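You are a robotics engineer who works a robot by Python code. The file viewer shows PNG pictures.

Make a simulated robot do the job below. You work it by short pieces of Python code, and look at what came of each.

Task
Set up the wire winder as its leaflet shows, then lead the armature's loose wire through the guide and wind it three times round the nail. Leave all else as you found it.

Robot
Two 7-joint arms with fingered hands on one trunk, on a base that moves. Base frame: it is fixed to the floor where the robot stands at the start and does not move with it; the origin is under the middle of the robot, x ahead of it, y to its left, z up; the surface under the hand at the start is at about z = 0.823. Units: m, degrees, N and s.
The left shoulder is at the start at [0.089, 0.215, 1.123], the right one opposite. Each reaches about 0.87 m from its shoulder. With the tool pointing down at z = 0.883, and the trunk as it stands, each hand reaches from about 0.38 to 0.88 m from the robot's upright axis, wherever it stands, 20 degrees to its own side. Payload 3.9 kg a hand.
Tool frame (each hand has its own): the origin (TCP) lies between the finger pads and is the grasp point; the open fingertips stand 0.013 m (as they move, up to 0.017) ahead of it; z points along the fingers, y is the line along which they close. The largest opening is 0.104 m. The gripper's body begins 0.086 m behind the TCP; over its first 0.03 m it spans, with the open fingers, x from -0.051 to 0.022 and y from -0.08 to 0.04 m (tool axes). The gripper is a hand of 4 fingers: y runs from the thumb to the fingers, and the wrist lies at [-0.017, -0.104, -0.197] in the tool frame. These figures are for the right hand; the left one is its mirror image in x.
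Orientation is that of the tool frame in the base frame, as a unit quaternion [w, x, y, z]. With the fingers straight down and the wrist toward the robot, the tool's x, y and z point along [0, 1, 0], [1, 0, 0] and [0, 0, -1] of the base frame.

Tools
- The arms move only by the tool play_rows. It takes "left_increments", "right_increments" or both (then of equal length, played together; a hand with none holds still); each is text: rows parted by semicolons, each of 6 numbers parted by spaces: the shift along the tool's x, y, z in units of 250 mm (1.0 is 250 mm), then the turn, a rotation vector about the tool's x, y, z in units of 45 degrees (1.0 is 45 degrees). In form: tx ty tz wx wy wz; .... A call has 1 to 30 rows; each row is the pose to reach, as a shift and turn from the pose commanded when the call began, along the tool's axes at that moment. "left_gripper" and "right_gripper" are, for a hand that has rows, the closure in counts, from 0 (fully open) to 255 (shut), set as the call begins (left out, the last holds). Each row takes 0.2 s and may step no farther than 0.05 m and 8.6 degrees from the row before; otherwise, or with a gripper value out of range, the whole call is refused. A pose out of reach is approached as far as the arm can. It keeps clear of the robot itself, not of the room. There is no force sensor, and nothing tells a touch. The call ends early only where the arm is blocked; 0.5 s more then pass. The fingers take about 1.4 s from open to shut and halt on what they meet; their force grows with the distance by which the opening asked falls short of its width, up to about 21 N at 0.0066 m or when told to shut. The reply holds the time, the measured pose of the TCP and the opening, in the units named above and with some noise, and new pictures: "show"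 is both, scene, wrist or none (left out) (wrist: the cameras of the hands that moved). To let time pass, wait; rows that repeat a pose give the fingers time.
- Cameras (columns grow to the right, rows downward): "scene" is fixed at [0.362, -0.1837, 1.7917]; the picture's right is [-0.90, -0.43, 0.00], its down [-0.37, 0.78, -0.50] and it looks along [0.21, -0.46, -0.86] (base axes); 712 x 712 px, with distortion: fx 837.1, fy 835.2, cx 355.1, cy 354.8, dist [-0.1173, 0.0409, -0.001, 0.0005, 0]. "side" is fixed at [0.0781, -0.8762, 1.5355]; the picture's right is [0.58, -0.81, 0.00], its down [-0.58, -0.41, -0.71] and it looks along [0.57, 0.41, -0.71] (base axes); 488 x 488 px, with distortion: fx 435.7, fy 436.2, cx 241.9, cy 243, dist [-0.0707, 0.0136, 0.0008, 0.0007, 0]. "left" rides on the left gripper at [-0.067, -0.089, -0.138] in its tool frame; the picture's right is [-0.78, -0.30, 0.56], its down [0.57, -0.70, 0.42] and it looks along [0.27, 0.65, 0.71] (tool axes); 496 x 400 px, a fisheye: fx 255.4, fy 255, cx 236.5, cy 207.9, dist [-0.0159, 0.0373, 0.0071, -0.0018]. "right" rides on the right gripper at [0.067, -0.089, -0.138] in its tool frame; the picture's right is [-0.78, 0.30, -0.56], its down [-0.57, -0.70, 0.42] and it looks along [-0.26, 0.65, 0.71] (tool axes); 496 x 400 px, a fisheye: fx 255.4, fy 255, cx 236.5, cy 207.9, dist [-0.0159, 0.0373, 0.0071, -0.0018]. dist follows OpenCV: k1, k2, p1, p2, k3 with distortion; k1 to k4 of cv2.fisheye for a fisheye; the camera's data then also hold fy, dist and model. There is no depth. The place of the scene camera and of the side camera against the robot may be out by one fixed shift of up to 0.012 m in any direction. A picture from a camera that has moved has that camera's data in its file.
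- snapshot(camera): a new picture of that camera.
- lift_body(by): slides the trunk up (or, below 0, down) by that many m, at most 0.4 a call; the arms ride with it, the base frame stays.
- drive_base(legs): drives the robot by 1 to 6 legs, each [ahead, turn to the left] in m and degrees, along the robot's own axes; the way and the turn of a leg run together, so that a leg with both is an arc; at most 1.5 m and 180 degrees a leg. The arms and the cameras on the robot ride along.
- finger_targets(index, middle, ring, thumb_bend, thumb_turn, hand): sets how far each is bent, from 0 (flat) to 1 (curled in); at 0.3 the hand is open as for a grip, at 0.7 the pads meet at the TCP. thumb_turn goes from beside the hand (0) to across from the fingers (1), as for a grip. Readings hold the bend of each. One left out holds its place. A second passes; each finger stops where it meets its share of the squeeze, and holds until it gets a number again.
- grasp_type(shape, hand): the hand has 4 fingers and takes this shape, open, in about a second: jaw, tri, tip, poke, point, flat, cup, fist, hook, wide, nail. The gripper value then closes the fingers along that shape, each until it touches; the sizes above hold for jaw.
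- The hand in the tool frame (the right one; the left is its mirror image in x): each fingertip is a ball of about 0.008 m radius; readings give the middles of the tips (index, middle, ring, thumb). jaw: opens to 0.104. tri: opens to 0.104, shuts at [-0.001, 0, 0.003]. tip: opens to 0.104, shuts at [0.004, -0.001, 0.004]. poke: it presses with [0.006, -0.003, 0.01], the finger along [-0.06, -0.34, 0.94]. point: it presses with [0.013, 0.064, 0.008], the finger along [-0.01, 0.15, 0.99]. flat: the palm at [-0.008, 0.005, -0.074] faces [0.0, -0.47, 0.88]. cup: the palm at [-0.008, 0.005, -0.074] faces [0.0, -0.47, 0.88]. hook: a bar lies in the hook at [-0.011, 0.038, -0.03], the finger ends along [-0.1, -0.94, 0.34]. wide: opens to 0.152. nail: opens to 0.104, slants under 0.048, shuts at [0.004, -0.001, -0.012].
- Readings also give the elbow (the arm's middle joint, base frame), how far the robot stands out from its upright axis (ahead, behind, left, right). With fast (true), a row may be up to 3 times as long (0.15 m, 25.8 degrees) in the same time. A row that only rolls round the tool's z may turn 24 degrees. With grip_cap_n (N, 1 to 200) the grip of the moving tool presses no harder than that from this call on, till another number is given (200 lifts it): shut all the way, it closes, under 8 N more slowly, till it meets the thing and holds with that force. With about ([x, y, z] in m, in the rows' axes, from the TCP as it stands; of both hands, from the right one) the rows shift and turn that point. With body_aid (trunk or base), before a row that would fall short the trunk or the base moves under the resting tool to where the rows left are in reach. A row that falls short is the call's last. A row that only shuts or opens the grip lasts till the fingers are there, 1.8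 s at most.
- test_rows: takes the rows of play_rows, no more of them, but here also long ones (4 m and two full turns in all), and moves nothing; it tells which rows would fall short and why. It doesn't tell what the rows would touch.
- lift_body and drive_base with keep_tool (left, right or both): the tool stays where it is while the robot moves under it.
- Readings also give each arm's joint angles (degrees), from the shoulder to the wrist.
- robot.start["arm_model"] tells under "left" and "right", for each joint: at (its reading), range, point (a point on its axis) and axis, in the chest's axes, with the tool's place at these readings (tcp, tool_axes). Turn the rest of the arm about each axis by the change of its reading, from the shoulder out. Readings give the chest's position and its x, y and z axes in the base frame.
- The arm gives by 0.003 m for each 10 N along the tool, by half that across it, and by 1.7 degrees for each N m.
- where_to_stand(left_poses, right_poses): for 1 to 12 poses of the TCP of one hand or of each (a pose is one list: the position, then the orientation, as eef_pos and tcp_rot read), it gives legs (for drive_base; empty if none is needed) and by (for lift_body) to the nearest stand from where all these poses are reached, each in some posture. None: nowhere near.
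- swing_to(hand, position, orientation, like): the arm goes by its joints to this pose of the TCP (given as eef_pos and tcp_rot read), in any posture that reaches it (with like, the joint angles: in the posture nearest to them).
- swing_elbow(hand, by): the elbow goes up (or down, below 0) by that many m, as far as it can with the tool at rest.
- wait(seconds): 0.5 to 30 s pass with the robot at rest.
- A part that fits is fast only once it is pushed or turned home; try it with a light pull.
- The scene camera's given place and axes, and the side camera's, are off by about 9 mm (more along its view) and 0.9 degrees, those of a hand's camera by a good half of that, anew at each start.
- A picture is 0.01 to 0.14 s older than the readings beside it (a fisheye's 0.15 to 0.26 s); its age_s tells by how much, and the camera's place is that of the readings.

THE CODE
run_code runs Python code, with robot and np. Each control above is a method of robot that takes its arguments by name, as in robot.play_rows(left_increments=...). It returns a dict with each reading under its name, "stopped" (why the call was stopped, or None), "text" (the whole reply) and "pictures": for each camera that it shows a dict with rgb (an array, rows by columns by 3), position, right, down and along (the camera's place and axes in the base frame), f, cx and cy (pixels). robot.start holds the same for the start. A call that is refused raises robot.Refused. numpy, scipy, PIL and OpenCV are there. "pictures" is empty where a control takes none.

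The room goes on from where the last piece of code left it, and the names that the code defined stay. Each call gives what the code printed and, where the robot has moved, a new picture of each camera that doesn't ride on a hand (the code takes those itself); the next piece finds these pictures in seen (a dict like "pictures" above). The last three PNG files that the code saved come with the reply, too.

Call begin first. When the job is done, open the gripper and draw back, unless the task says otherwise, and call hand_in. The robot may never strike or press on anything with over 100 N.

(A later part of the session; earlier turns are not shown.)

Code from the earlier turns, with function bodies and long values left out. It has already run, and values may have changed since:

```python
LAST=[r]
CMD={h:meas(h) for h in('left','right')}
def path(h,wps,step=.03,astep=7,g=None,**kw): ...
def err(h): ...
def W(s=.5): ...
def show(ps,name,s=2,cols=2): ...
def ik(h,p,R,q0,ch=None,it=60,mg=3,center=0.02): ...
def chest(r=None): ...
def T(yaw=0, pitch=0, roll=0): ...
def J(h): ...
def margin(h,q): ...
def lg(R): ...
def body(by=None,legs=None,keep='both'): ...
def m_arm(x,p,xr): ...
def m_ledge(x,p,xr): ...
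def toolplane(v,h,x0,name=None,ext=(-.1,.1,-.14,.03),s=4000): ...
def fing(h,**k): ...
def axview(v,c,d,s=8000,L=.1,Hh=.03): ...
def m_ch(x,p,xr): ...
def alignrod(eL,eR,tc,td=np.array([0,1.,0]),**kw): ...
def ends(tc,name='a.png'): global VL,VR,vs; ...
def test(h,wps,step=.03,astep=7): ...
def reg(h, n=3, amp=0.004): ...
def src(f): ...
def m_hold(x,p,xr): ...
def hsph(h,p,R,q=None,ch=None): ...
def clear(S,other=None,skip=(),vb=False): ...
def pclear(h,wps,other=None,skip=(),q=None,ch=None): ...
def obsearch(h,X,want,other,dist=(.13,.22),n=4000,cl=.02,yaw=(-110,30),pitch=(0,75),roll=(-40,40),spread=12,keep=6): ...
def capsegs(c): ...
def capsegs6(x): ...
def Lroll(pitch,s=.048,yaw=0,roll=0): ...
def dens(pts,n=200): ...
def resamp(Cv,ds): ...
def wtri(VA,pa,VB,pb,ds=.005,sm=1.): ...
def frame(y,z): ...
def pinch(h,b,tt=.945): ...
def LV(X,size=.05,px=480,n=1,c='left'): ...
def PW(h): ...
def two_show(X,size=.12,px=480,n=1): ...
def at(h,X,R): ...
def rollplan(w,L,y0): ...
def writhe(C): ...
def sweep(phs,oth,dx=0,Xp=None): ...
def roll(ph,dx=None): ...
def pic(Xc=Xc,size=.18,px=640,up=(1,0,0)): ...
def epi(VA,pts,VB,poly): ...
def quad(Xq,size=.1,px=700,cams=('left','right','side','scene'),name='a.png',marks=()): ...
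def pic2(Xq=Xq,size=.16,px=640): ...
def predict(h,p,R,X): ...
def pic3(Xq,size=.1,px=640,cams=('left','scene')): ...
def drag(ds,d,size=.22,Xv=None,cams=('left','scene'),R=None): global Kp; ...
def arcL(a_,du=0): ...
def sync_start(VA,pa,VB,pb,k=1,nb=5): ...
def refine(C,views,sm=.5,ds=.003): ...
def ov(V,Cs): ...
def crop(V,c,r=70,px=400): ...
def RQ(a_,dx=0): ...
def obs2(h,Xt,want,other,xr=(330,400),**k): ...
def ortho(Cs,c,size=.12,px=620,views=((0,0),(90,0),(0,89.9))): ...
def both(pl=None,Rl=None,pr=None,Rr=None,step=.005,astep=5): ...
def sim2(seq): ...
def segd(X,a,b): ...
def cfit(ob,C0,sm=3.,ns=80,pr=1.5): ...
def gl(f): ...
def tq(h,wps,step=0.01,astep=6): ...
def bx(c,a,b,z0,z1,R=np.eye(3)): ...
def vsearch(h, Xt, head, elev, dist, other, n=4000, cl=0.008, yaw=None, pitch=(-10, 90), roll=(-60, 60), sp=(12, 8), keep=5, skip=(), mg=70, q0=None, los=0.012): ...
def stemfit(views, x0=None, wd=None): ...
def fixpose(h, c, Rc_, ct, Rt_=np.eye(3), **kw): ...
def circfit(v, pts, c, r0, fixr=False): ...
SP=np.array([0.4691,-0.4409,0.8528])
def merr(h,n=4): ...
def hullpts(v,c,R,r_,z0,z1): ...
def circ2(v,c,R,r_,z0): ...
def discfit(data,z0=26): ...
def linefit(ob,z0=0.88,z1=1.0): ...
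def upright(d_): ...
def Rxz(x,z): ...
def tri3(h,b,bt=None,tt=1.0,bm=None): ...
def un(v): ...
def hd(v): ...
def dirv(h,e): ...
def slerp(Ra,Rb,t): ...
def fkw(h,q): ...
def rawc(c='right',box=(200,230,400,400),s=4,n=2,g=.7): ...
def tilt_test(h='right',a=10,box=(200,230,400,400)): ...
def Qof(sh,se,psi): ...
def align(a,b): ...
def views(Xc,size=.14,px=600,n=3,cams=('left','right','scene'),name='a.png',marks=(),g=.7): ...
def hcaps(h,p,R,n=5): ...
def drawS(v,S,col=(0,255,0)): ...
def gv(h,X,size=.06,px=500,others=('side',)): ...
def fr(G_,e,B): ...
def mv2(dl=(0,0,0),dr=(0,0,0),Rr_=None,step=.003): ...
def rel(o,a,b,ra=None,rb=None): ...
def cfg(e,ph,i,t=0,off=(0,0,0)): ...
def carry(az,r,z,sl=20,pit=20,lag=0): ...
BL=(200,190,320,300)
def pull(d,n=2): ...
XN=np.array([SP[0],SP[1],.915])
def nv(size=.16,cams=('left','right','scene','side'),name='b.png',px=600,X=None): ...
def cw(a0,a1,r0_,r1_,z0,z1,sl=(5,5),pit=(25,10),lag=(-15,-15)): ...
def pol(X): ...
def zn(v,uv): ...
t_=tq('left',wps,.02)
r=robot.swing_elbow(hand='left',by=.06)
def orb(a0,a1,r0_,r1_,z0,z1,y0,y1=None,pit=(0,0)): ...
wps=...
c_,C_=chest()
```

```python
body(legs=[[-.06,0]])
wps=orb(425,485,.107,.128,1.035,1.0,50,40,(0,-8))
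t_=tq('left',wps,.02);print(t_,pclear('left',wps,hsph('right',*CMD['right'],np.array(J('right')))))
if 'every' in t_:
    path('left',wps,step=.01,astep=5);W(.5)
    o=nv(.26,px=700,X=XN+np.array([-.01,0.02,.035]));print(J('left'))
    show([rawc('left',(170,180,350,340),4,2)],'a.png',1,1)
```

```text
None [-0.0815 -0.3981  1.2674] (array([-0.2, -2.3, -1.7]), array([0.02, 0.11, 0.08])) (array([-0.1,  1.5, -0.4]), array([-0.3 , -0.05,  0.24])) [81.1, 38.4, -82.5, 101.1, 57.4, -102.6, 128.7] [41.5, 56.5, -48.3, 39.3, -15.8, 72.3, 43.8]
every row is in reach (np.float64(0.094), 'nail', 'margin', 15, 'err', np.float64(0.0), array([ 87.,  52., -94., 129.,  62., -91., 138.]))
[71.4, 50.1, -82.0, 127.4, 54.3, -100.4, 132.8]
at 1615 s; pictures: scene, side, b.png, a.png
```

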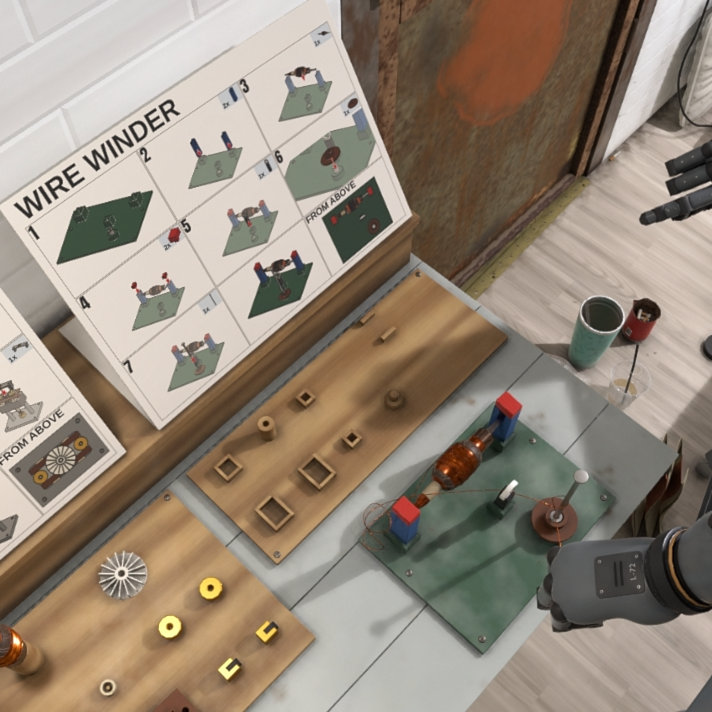

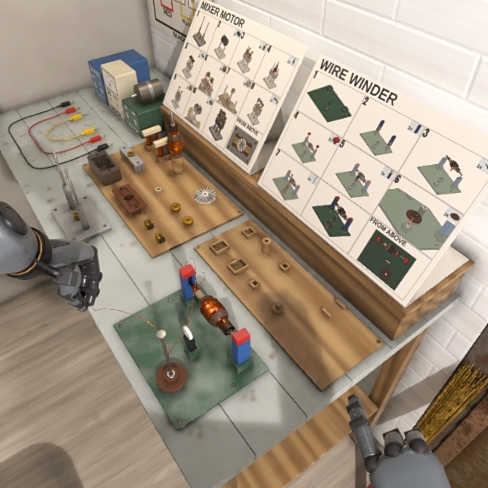

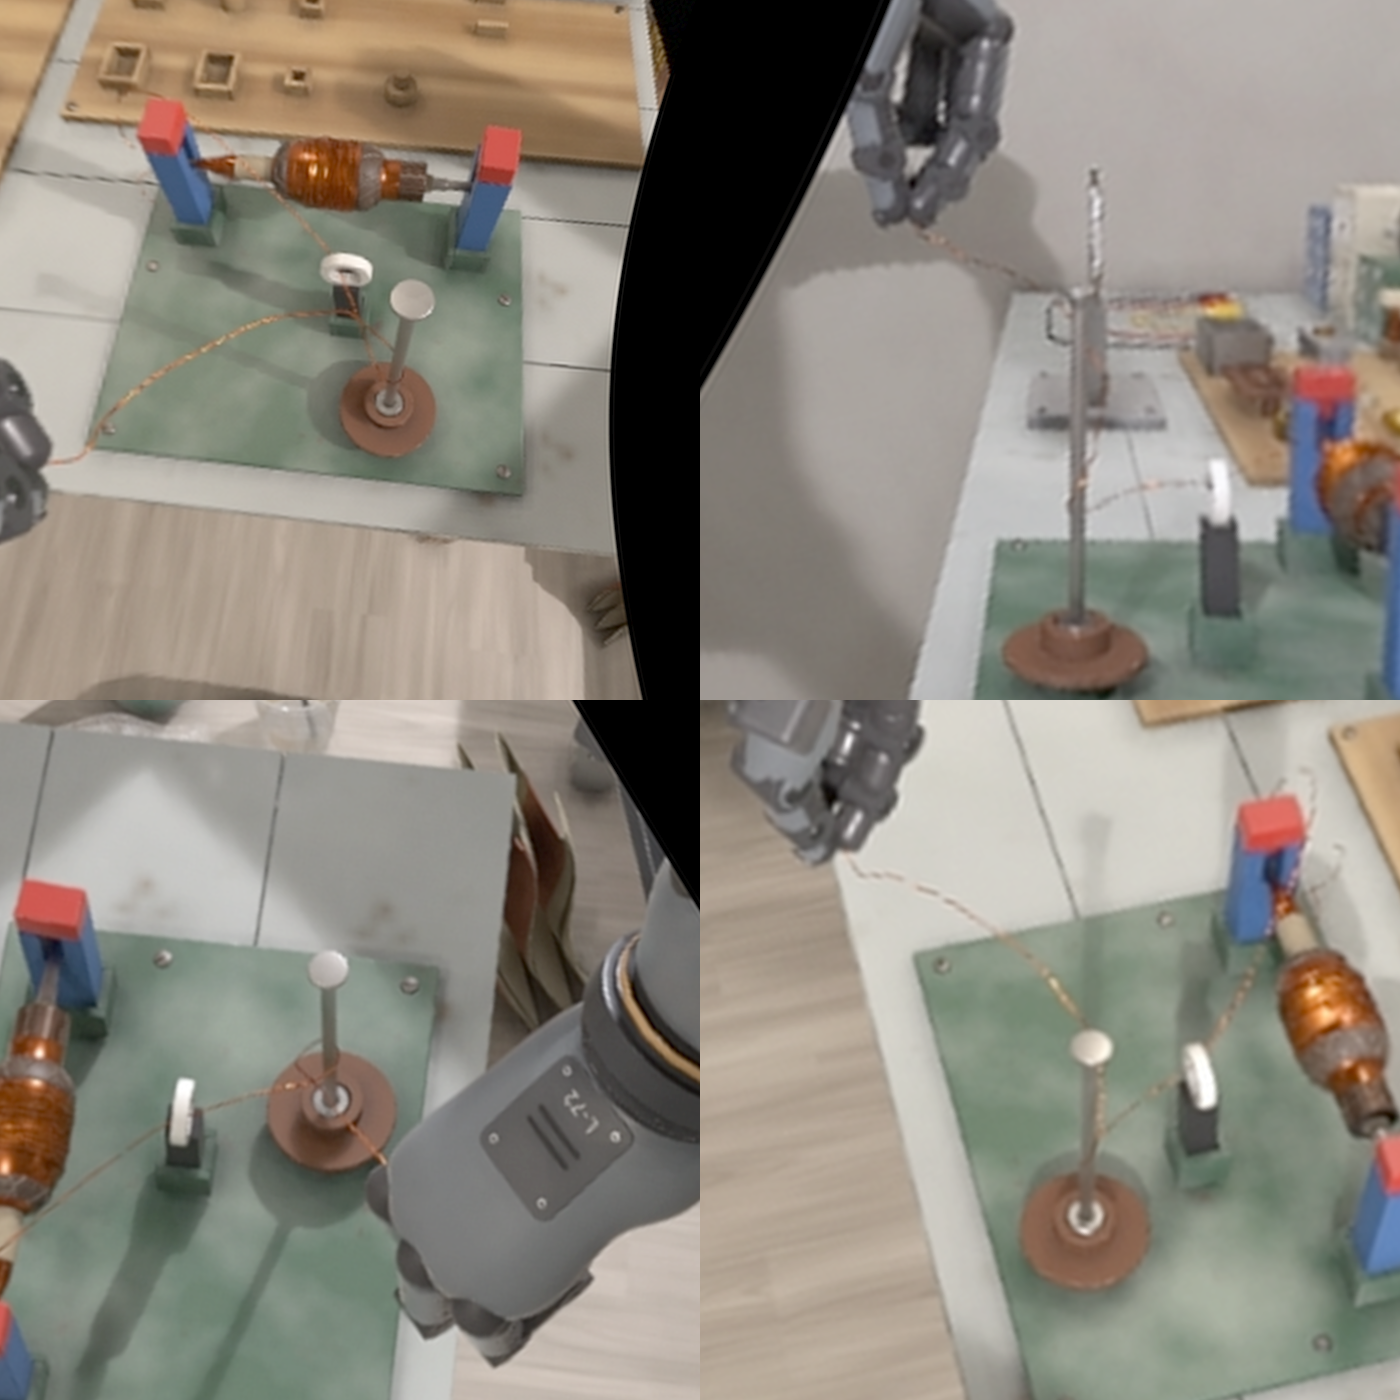

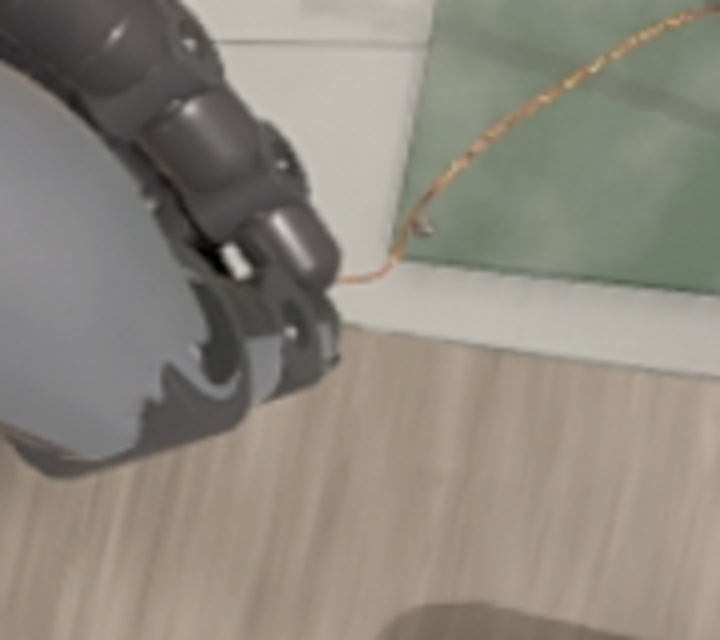

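```python
r=epi(o[0],[(385,338),(355,315),(310,312),(250,325),(180,365),(110,412),(82,455),(52,463)],o[3],[(392,470),(402,410),(400,365),(380,322),(340,275),(260,210),(200,178),(160,172),(146,152)])
print([pol(x[0]) for x in r if len(x)])
r=epi(o[0],[(385,338),(355,315),(310,312),(250,325),(180,365),(110,412),(82,455),(52,463)],o[1],[(385,485),(397,420),(395,370),(385,310),(330,280),(260,255),(220,230)])
print([pol(x[0]) for x in r if len(x)])
o=nv(.08,px=600,X=np.array([SP[0],SP[1],.905]),name='c.png')
```

```text
(385, 338) [((402, 408), [0.4764, -0.4342, 0.9233]), ((211, 180), [0.4121, -0.4307, 1.0753])]
(355, 315) [((396, 352), [0.4771, -0.4211, 0.942]), ((250, 202), [0.4247, -0.4256, 1.0543])]
(310, 312) []
(250, 325) []
(180, 365) [((394, 348), [0.5198, -0.2782, 0.7243]), ((255, 206), [0.4357, -0.3713, 0.9823])]
(110, 412) [((399, 434), [0.6602, 0.1579, -0.1088]), ((199, 178), [0.4184, -0.3551, 0.9848])]
(82, 455) [((161, 172), [0.4046, -0.3531, 0.9898])]
(52, 463) [((152, 166), [0.4031, -0.3386, 0.977]), ((147, 154), [0.4006, -0.35, 0.9979])]
[(42, 10, 0.9233), (68, 21, 0.942), (73, 170, 0.7243), (72, 629, -0.1088), (126, 109, 0.9898), (123, 122, 0.977)]
(385, 338) [((397, 428), [0.4765, -0.4342, 0.9233]), ((335, 281), [0.4538, -0.433, 0.9768])]
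(355, 315) [((395, 365), [0.476, -0.4212, 0.9443]), ((361, 291), [0.4631, -0.4223, 0.972])]
(310, 312) [((395, 363), [0.4766, -0.4032, 0.9417]), ((361, 292), [0.4635, -0.4068, 0.9699])]
(250, 325) [((397, 406), [0.4783, -0.3747, 0.9182]), ((343, 284), [0.4564, -0.3874, 0.9703])]
(180, 365) [((300, 271), [0.4386, -0.3682, 0.9736])]
(110, 412) [((257, 254), [0.4197, -0.3524, 0.9791])]
(82, 455) [((221, 231), [0.4047, -0.3525, 0.9886])]
(52, 463) []
[(42, 10, 0.9233), (71, 21, 0.9443), (79, 38, 0.9417), (82, 67, 0.9182), (113, 79, 0.9736), (119, 101, 0.9791), (126, 109, 0.9886)]
at 1615 s; pictures: c.png
```

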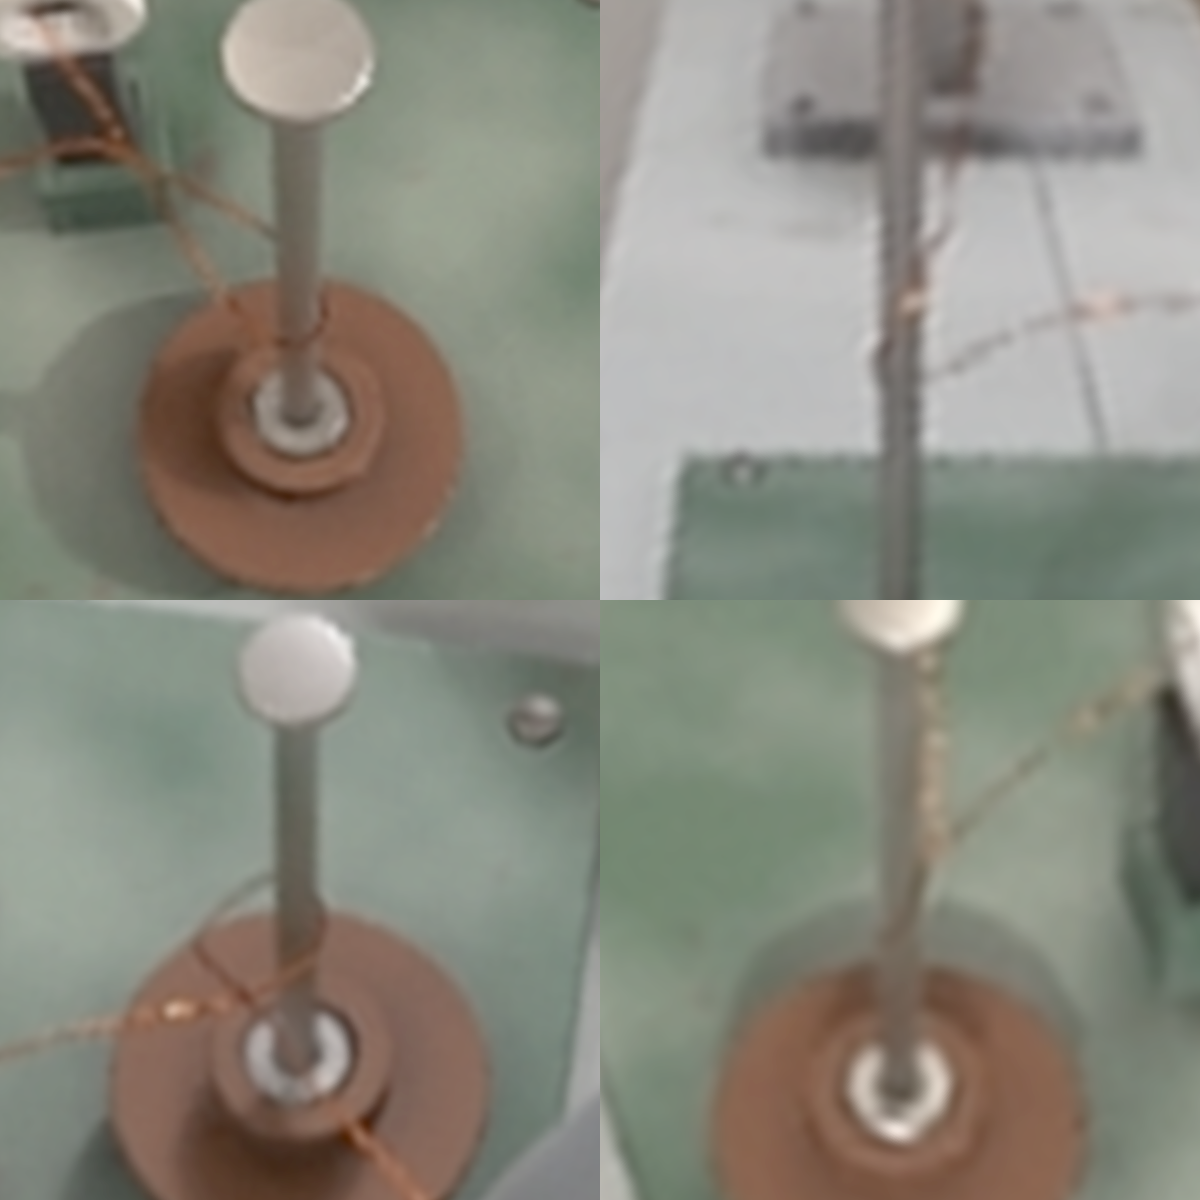

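```python
def step_orb(wps,size=.2,X=None,st=.01):
    t_=tq('left',wps[1::2] if len(wps)>24 else wps,.03);print(t_,pclear('left',wps,hsph('right',*CMD['right'],np.array(J('right')))))
    if 'every' in t_:
        path('left',wps,step=st,astep=5);W(.5)
        o=nv(size,px=600,X=(XN+CMD['left'][0])/2 if X is None else X,name='b.png');print(J('left'))
        o2=nv(.09,px=480,X=np.array([SP[0],SP[1],.912]),name='c.png');show(o2,'c.png',1,4)
        return o,o2
wps=orb(485,500,.128,.138,1.0,.935,40,40,(-8,-8))
wps=[(p,R) for p,R in wps]+orb(500,560,.138,.133,.935,.925,40,40,(-8,-8))
o,o2=step_orb(wps,.24)
```

```text
every row is in reach (np.float64(0.066), 'nail', 'margin', 16, 'err', np.float64(0.0), array([ 82.,  19., -96., 109.,  60., -95., 151.]))
[70.2, 18.2, -88.4, 107.7, 50.5, -104.5, 145.1]
at 1621 s; pictures: scene, side, b.png, c.png
```

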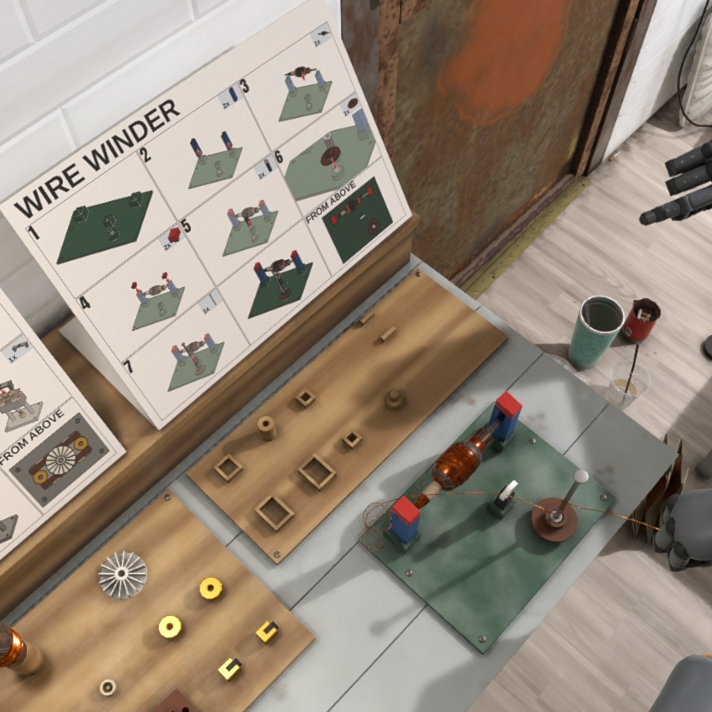

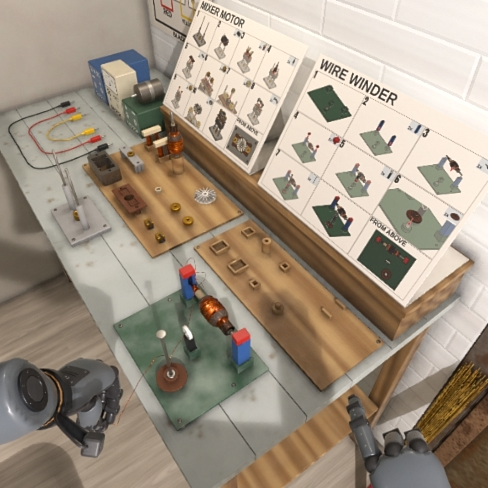

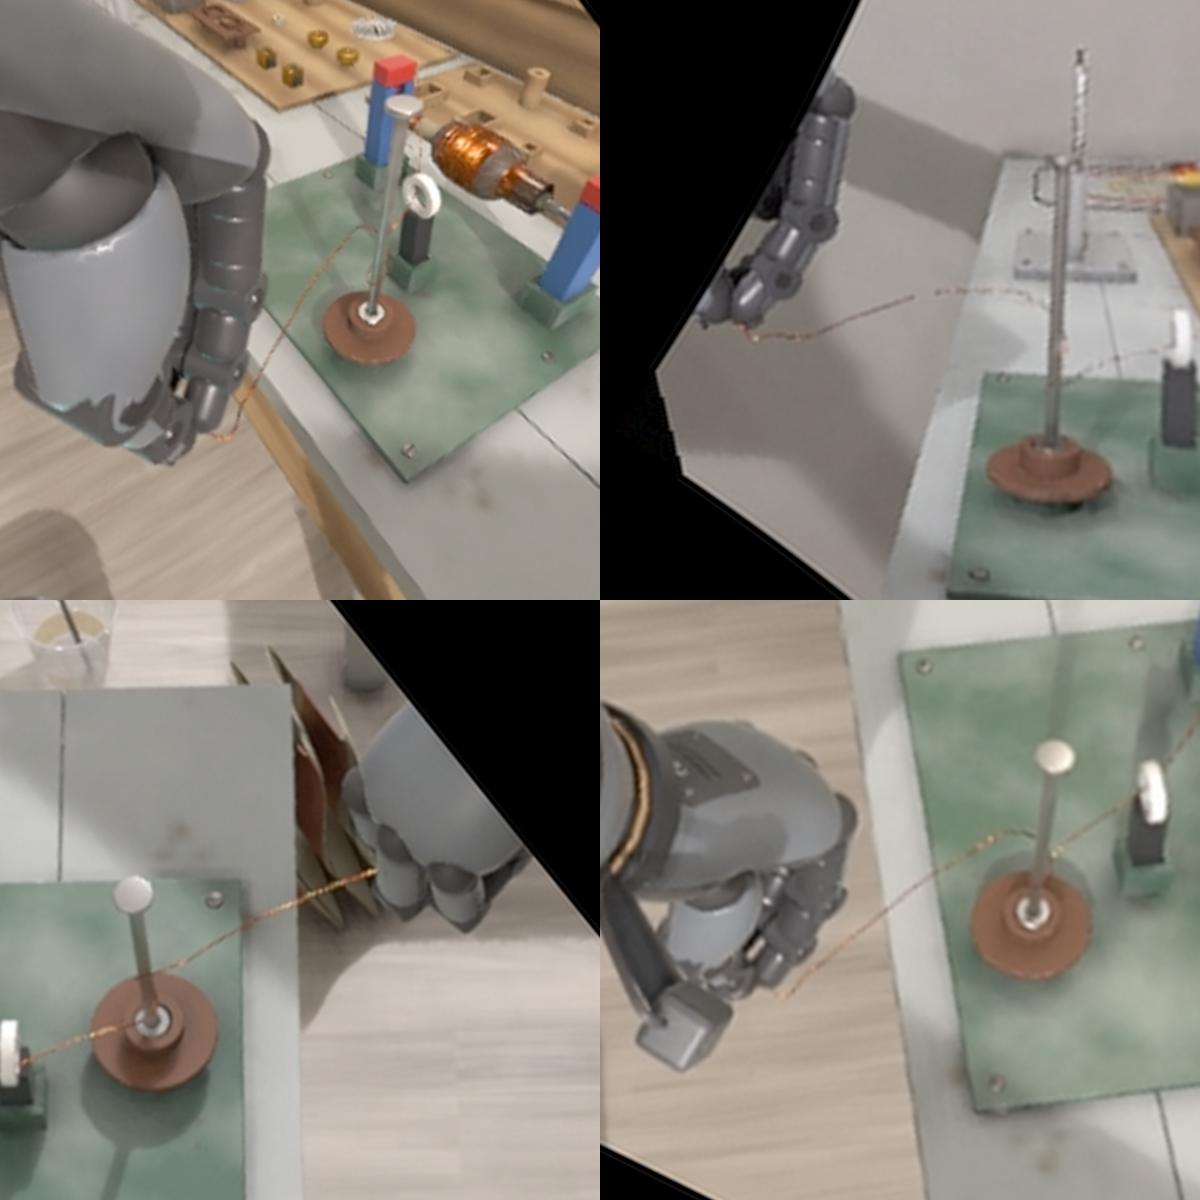

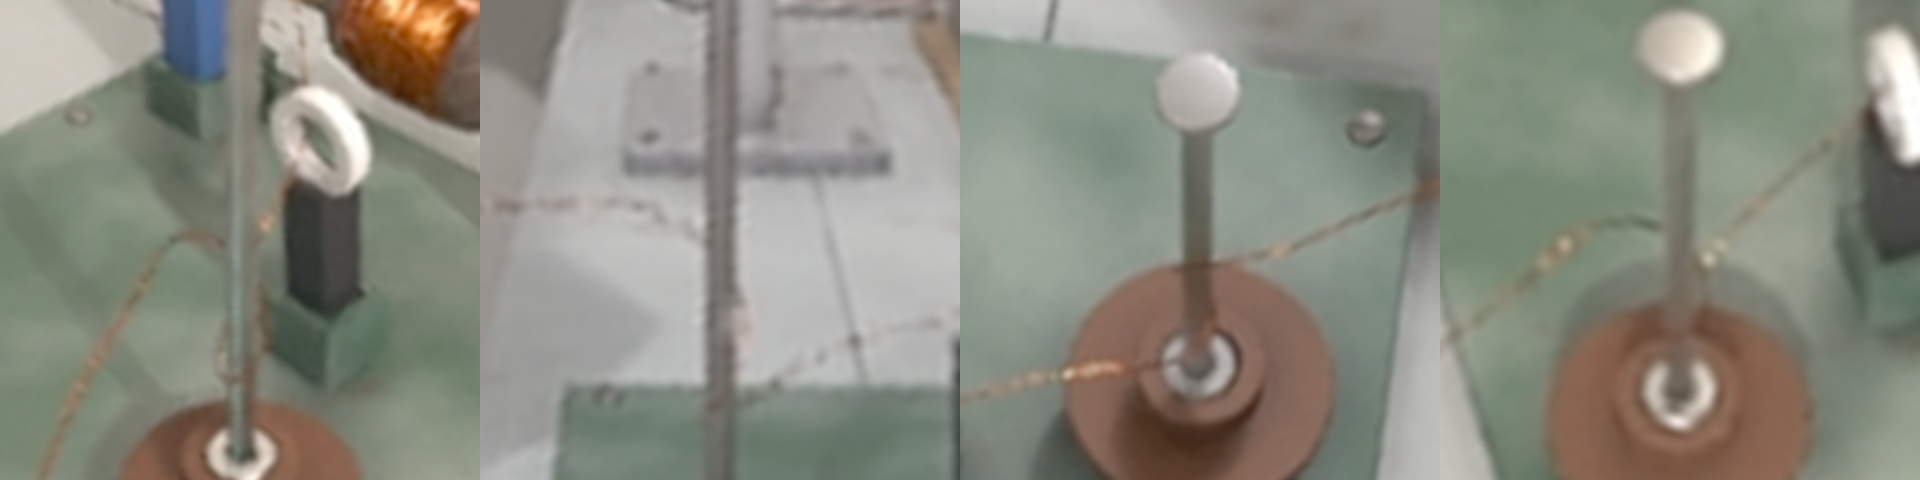

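```python
wps=orb(560,660,.133,.119,.925,.94,40,30,(-8,-8))
o,o2=step_orb(wps,.24)
```

```text
every row is in reach (np.float64(0.022), 'postR', 'margin', 15, 'err', np.float64(0.0), array([ 83.,   2., -89.,  59.,  59., -81., 110.]))
[80.3, 0.8, -86.1, 57.1, 55.4, -82.1, 108.6]
at 1627 s; pictures: scene, side, b.png, c.png
```

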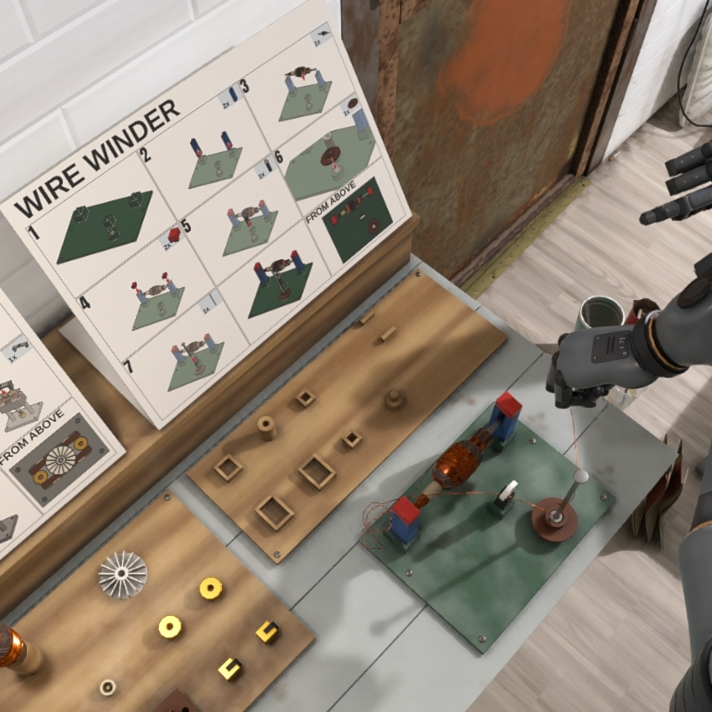

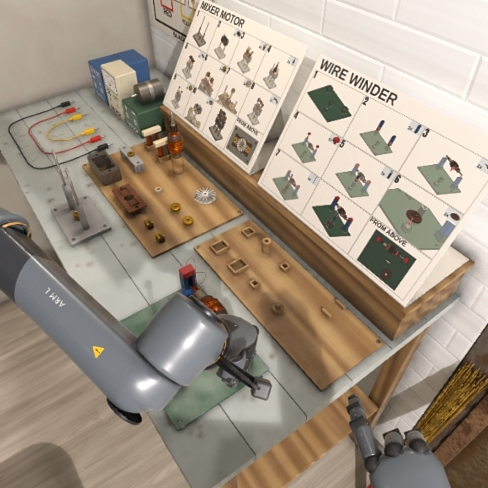

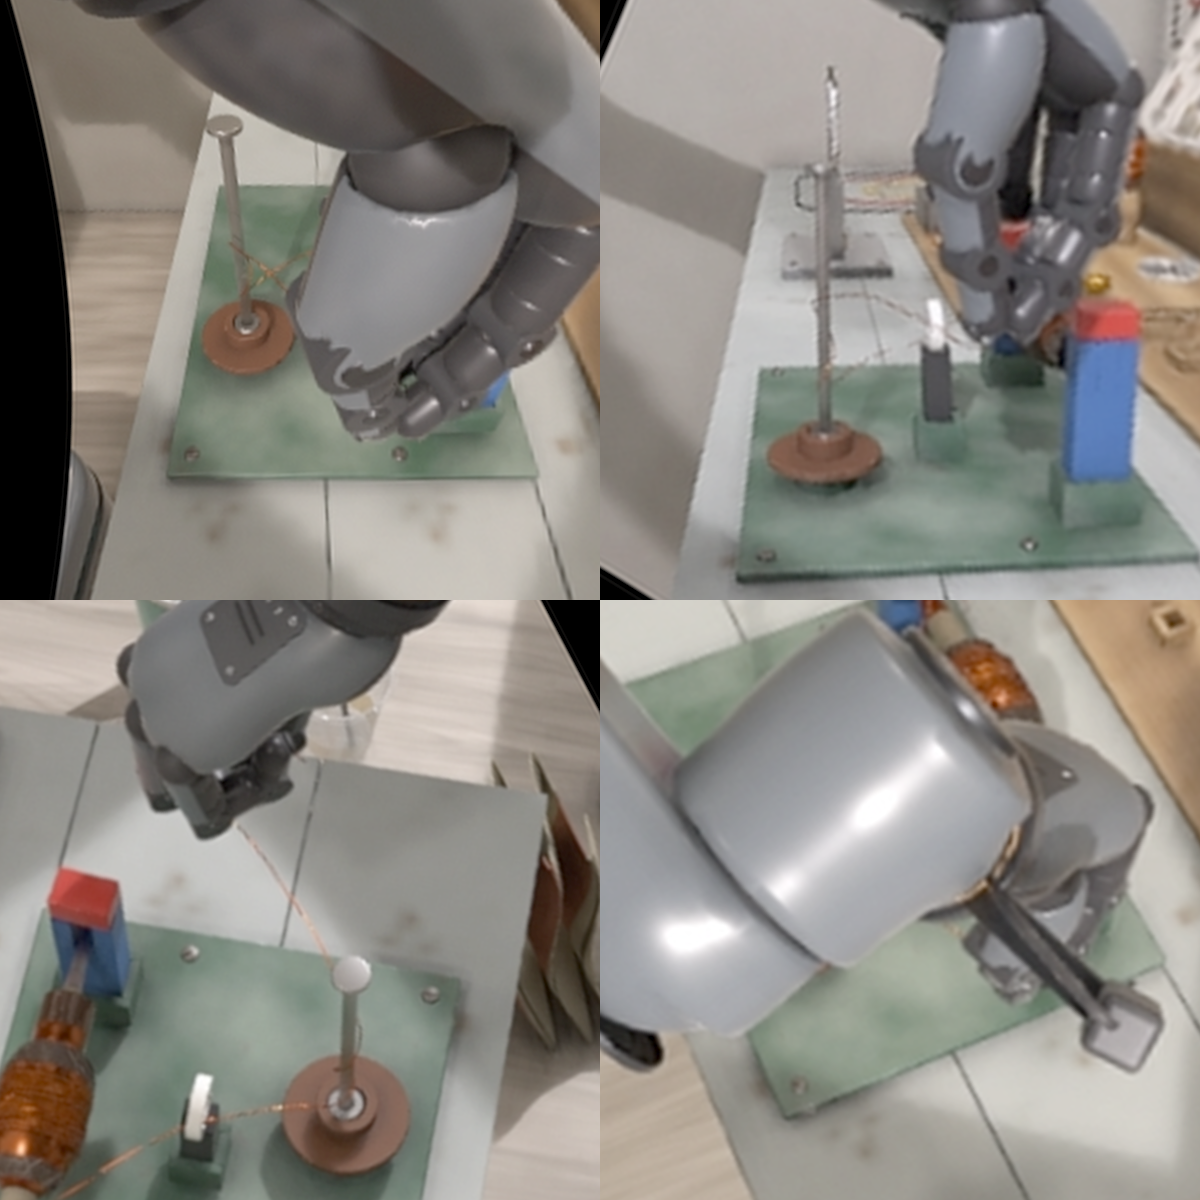

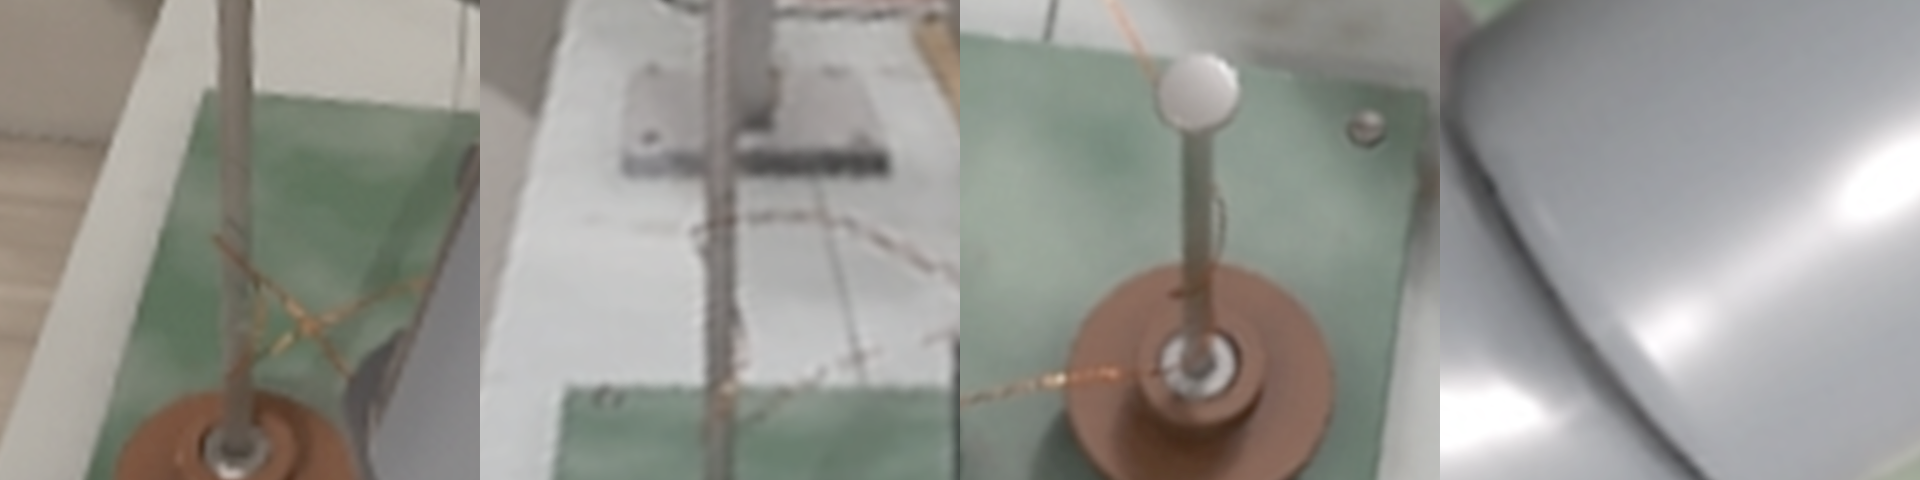

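```python
wps=orb(660,680,.119,.114,.94,.958,30,30,(-8,-8))+orb(680,780,.114,.104,.958,.955,30,30,(-8,-8))
o,o2=step_orb(wps,.24)
```

```text
every row is in reach (np.float64(0.008), 'postR', 'margin', 25, 'err', np.float64(0.0), array([ 72.,  40., -85.,  98.,  50., -83., 110.]))
[72.7, 40.0, -84.9, 98.2, 50.6, -82.8, 110.0]
at 1634 s; pictures: scene, side, b.png, c.png
```

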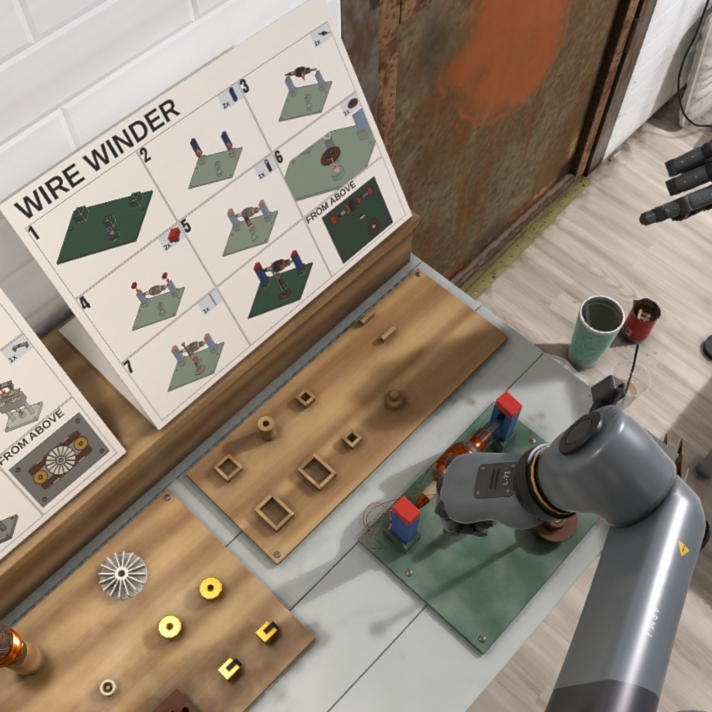

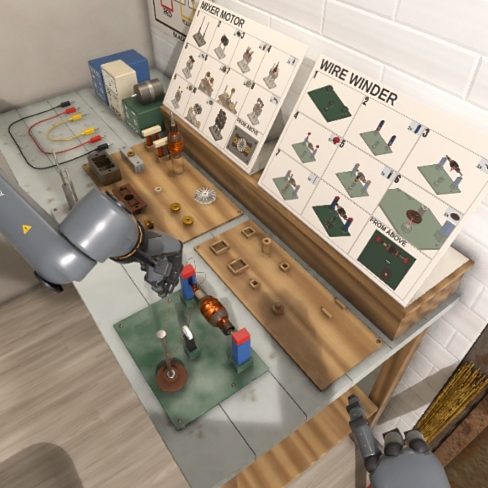

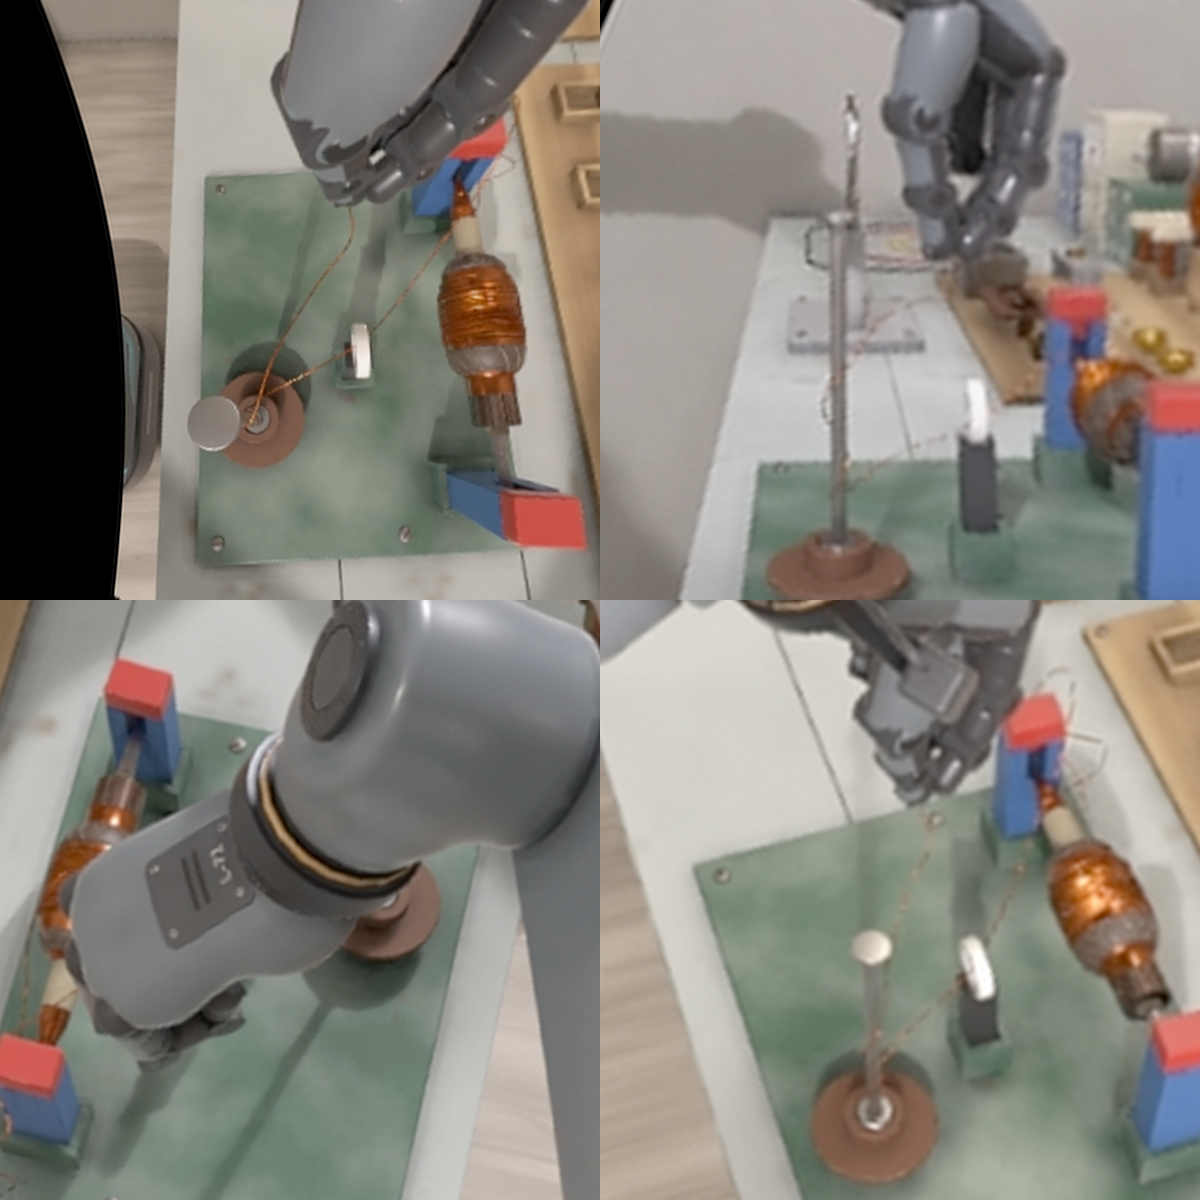

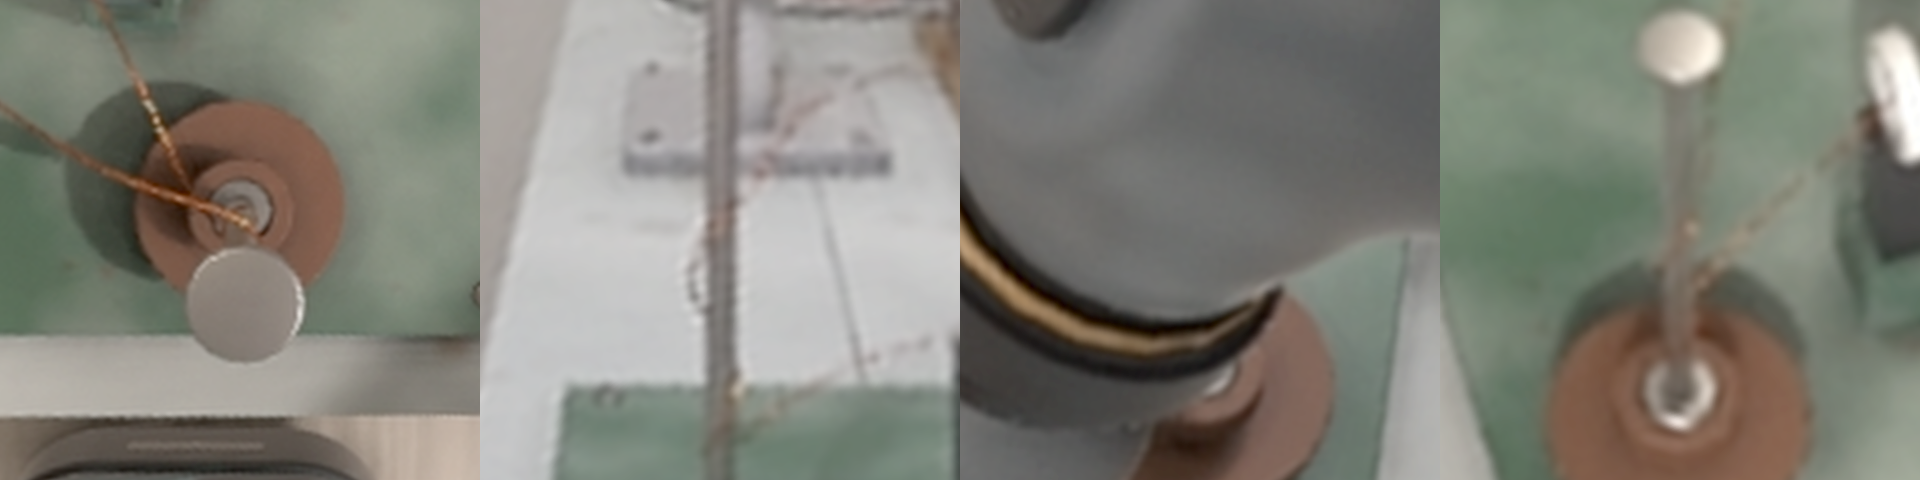

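```python
wps=orb(780,820,.104,.105,.955,.932,30,30,(-8,-8))+orb(820,930,.105,.094,.932,.925,30,30,(-8,-8))
o,o2=step_orb(wps,.22)
```

```text
every row is in reach (np.float64(0.02), 'nail', 'margin', 20, 'err', np.float64(0.0), array([ 78.,  21., -94., 104.,  53., -92., 135.]))
[70.0, 20.0, -87.7, 102.6, 46.1, -97.1, 129.8]
at 1642 s; pictures: scene, side, b.png, c.png
```

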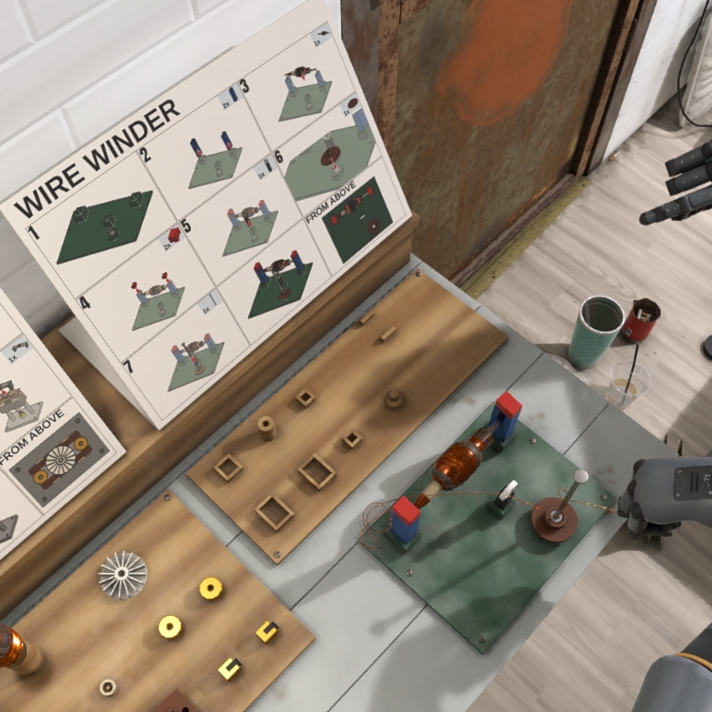

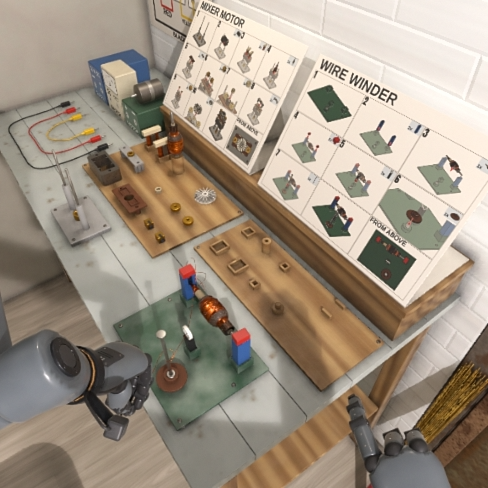

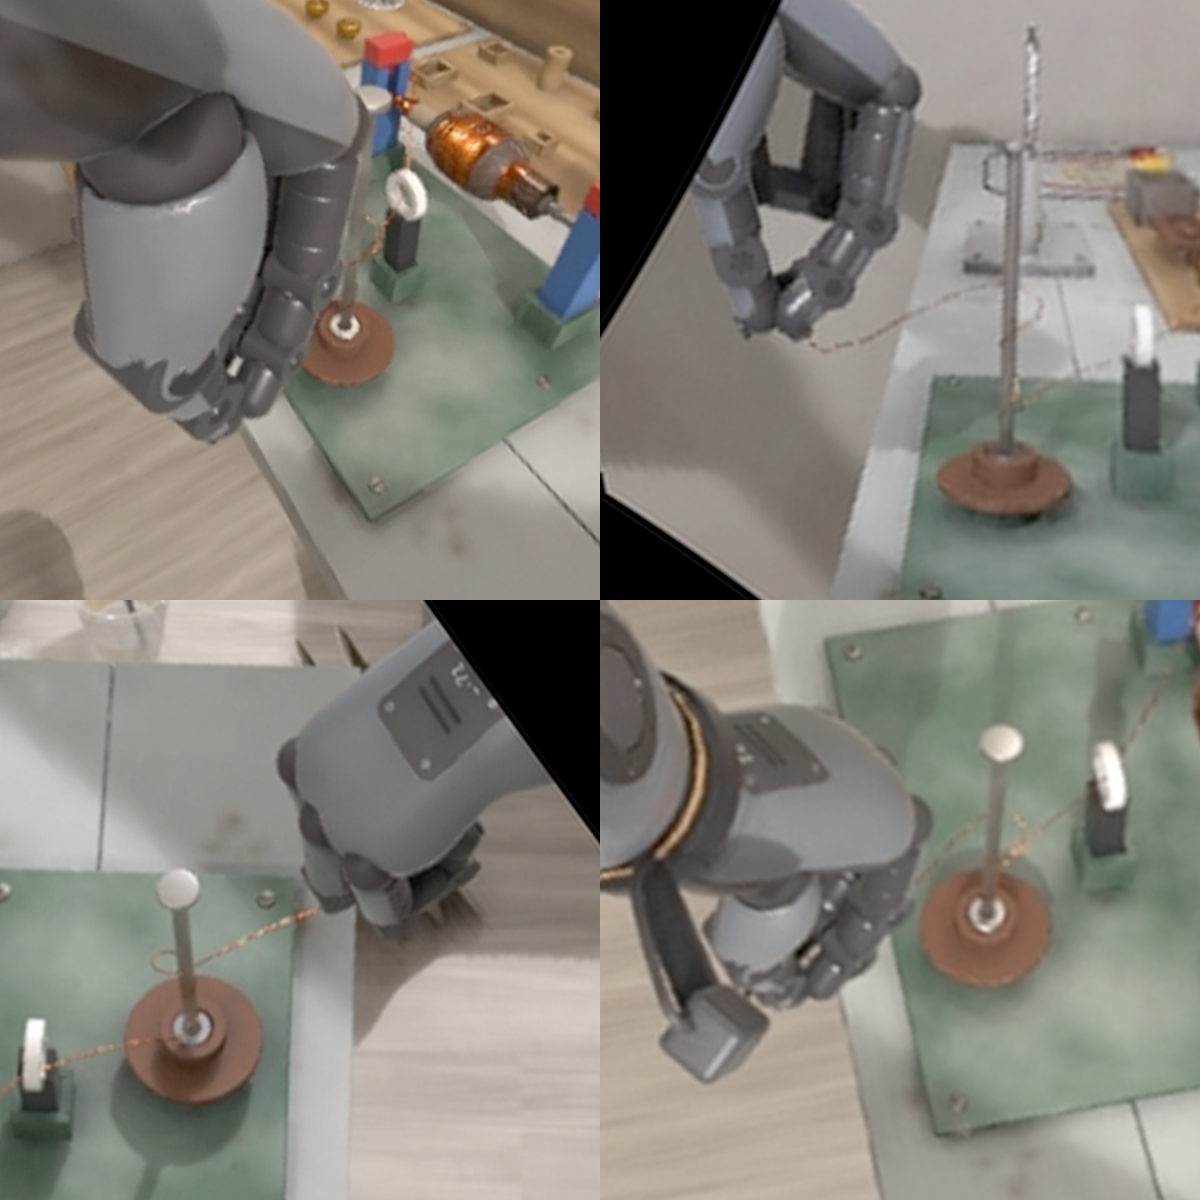

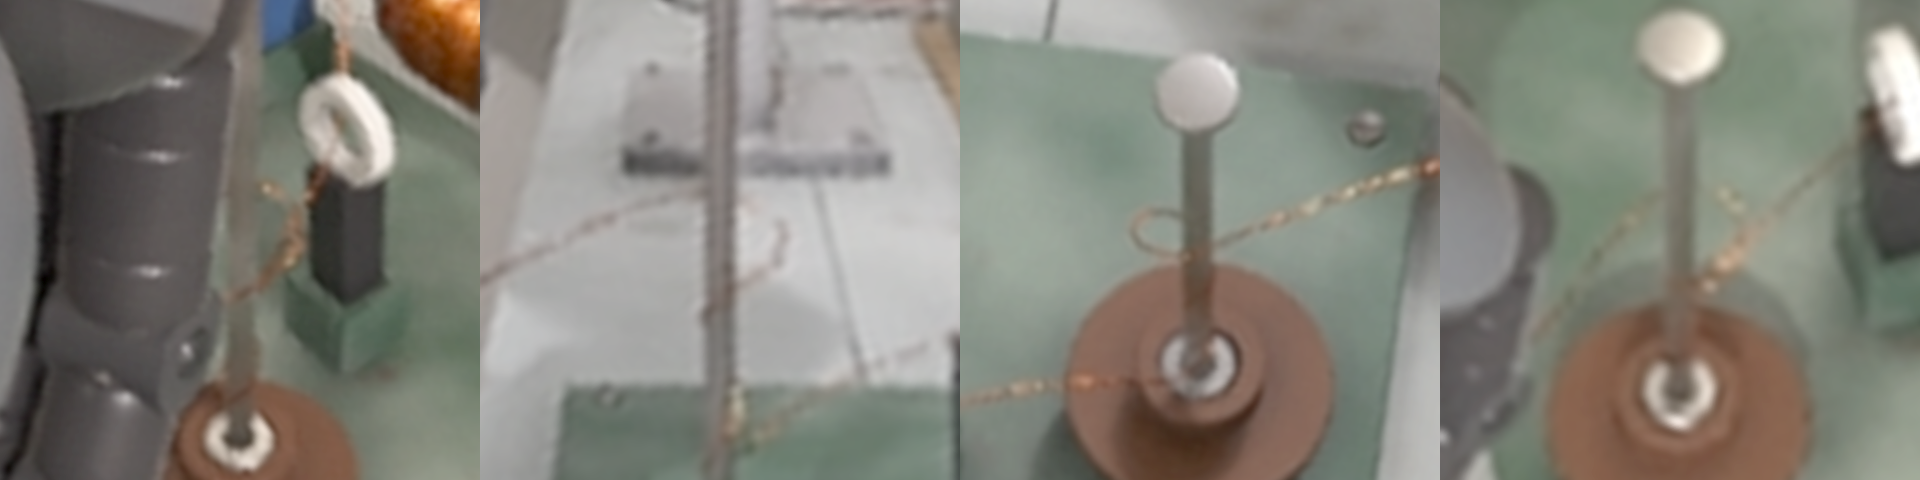

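```python
wps=orb(930,945,.094,.102,.925,.925,30,30,(-8,-8))+orb(945,1000,.102,.098,.925,.935,30,30,(-8,-8))
print(min(clear(hcaps('left',p,R)) for p,R in wps))
o,o2=step_orb(wps,.22,st=.006)
```

```text
(np.float64(0.03634649916431226), 'nail')
every row is in reach (np.float64(0.021), 'nail', 'margin', 20, 'err', np.float64(0.0), array([ 82.,   8., -91.,  74.,  58., -84., 119.]))
[76.9, 6.8, -85.1, 72.4, 51.5, -87.9, 115.8]
at 1650 s; pictures: scene, side, b.png, c.png
```

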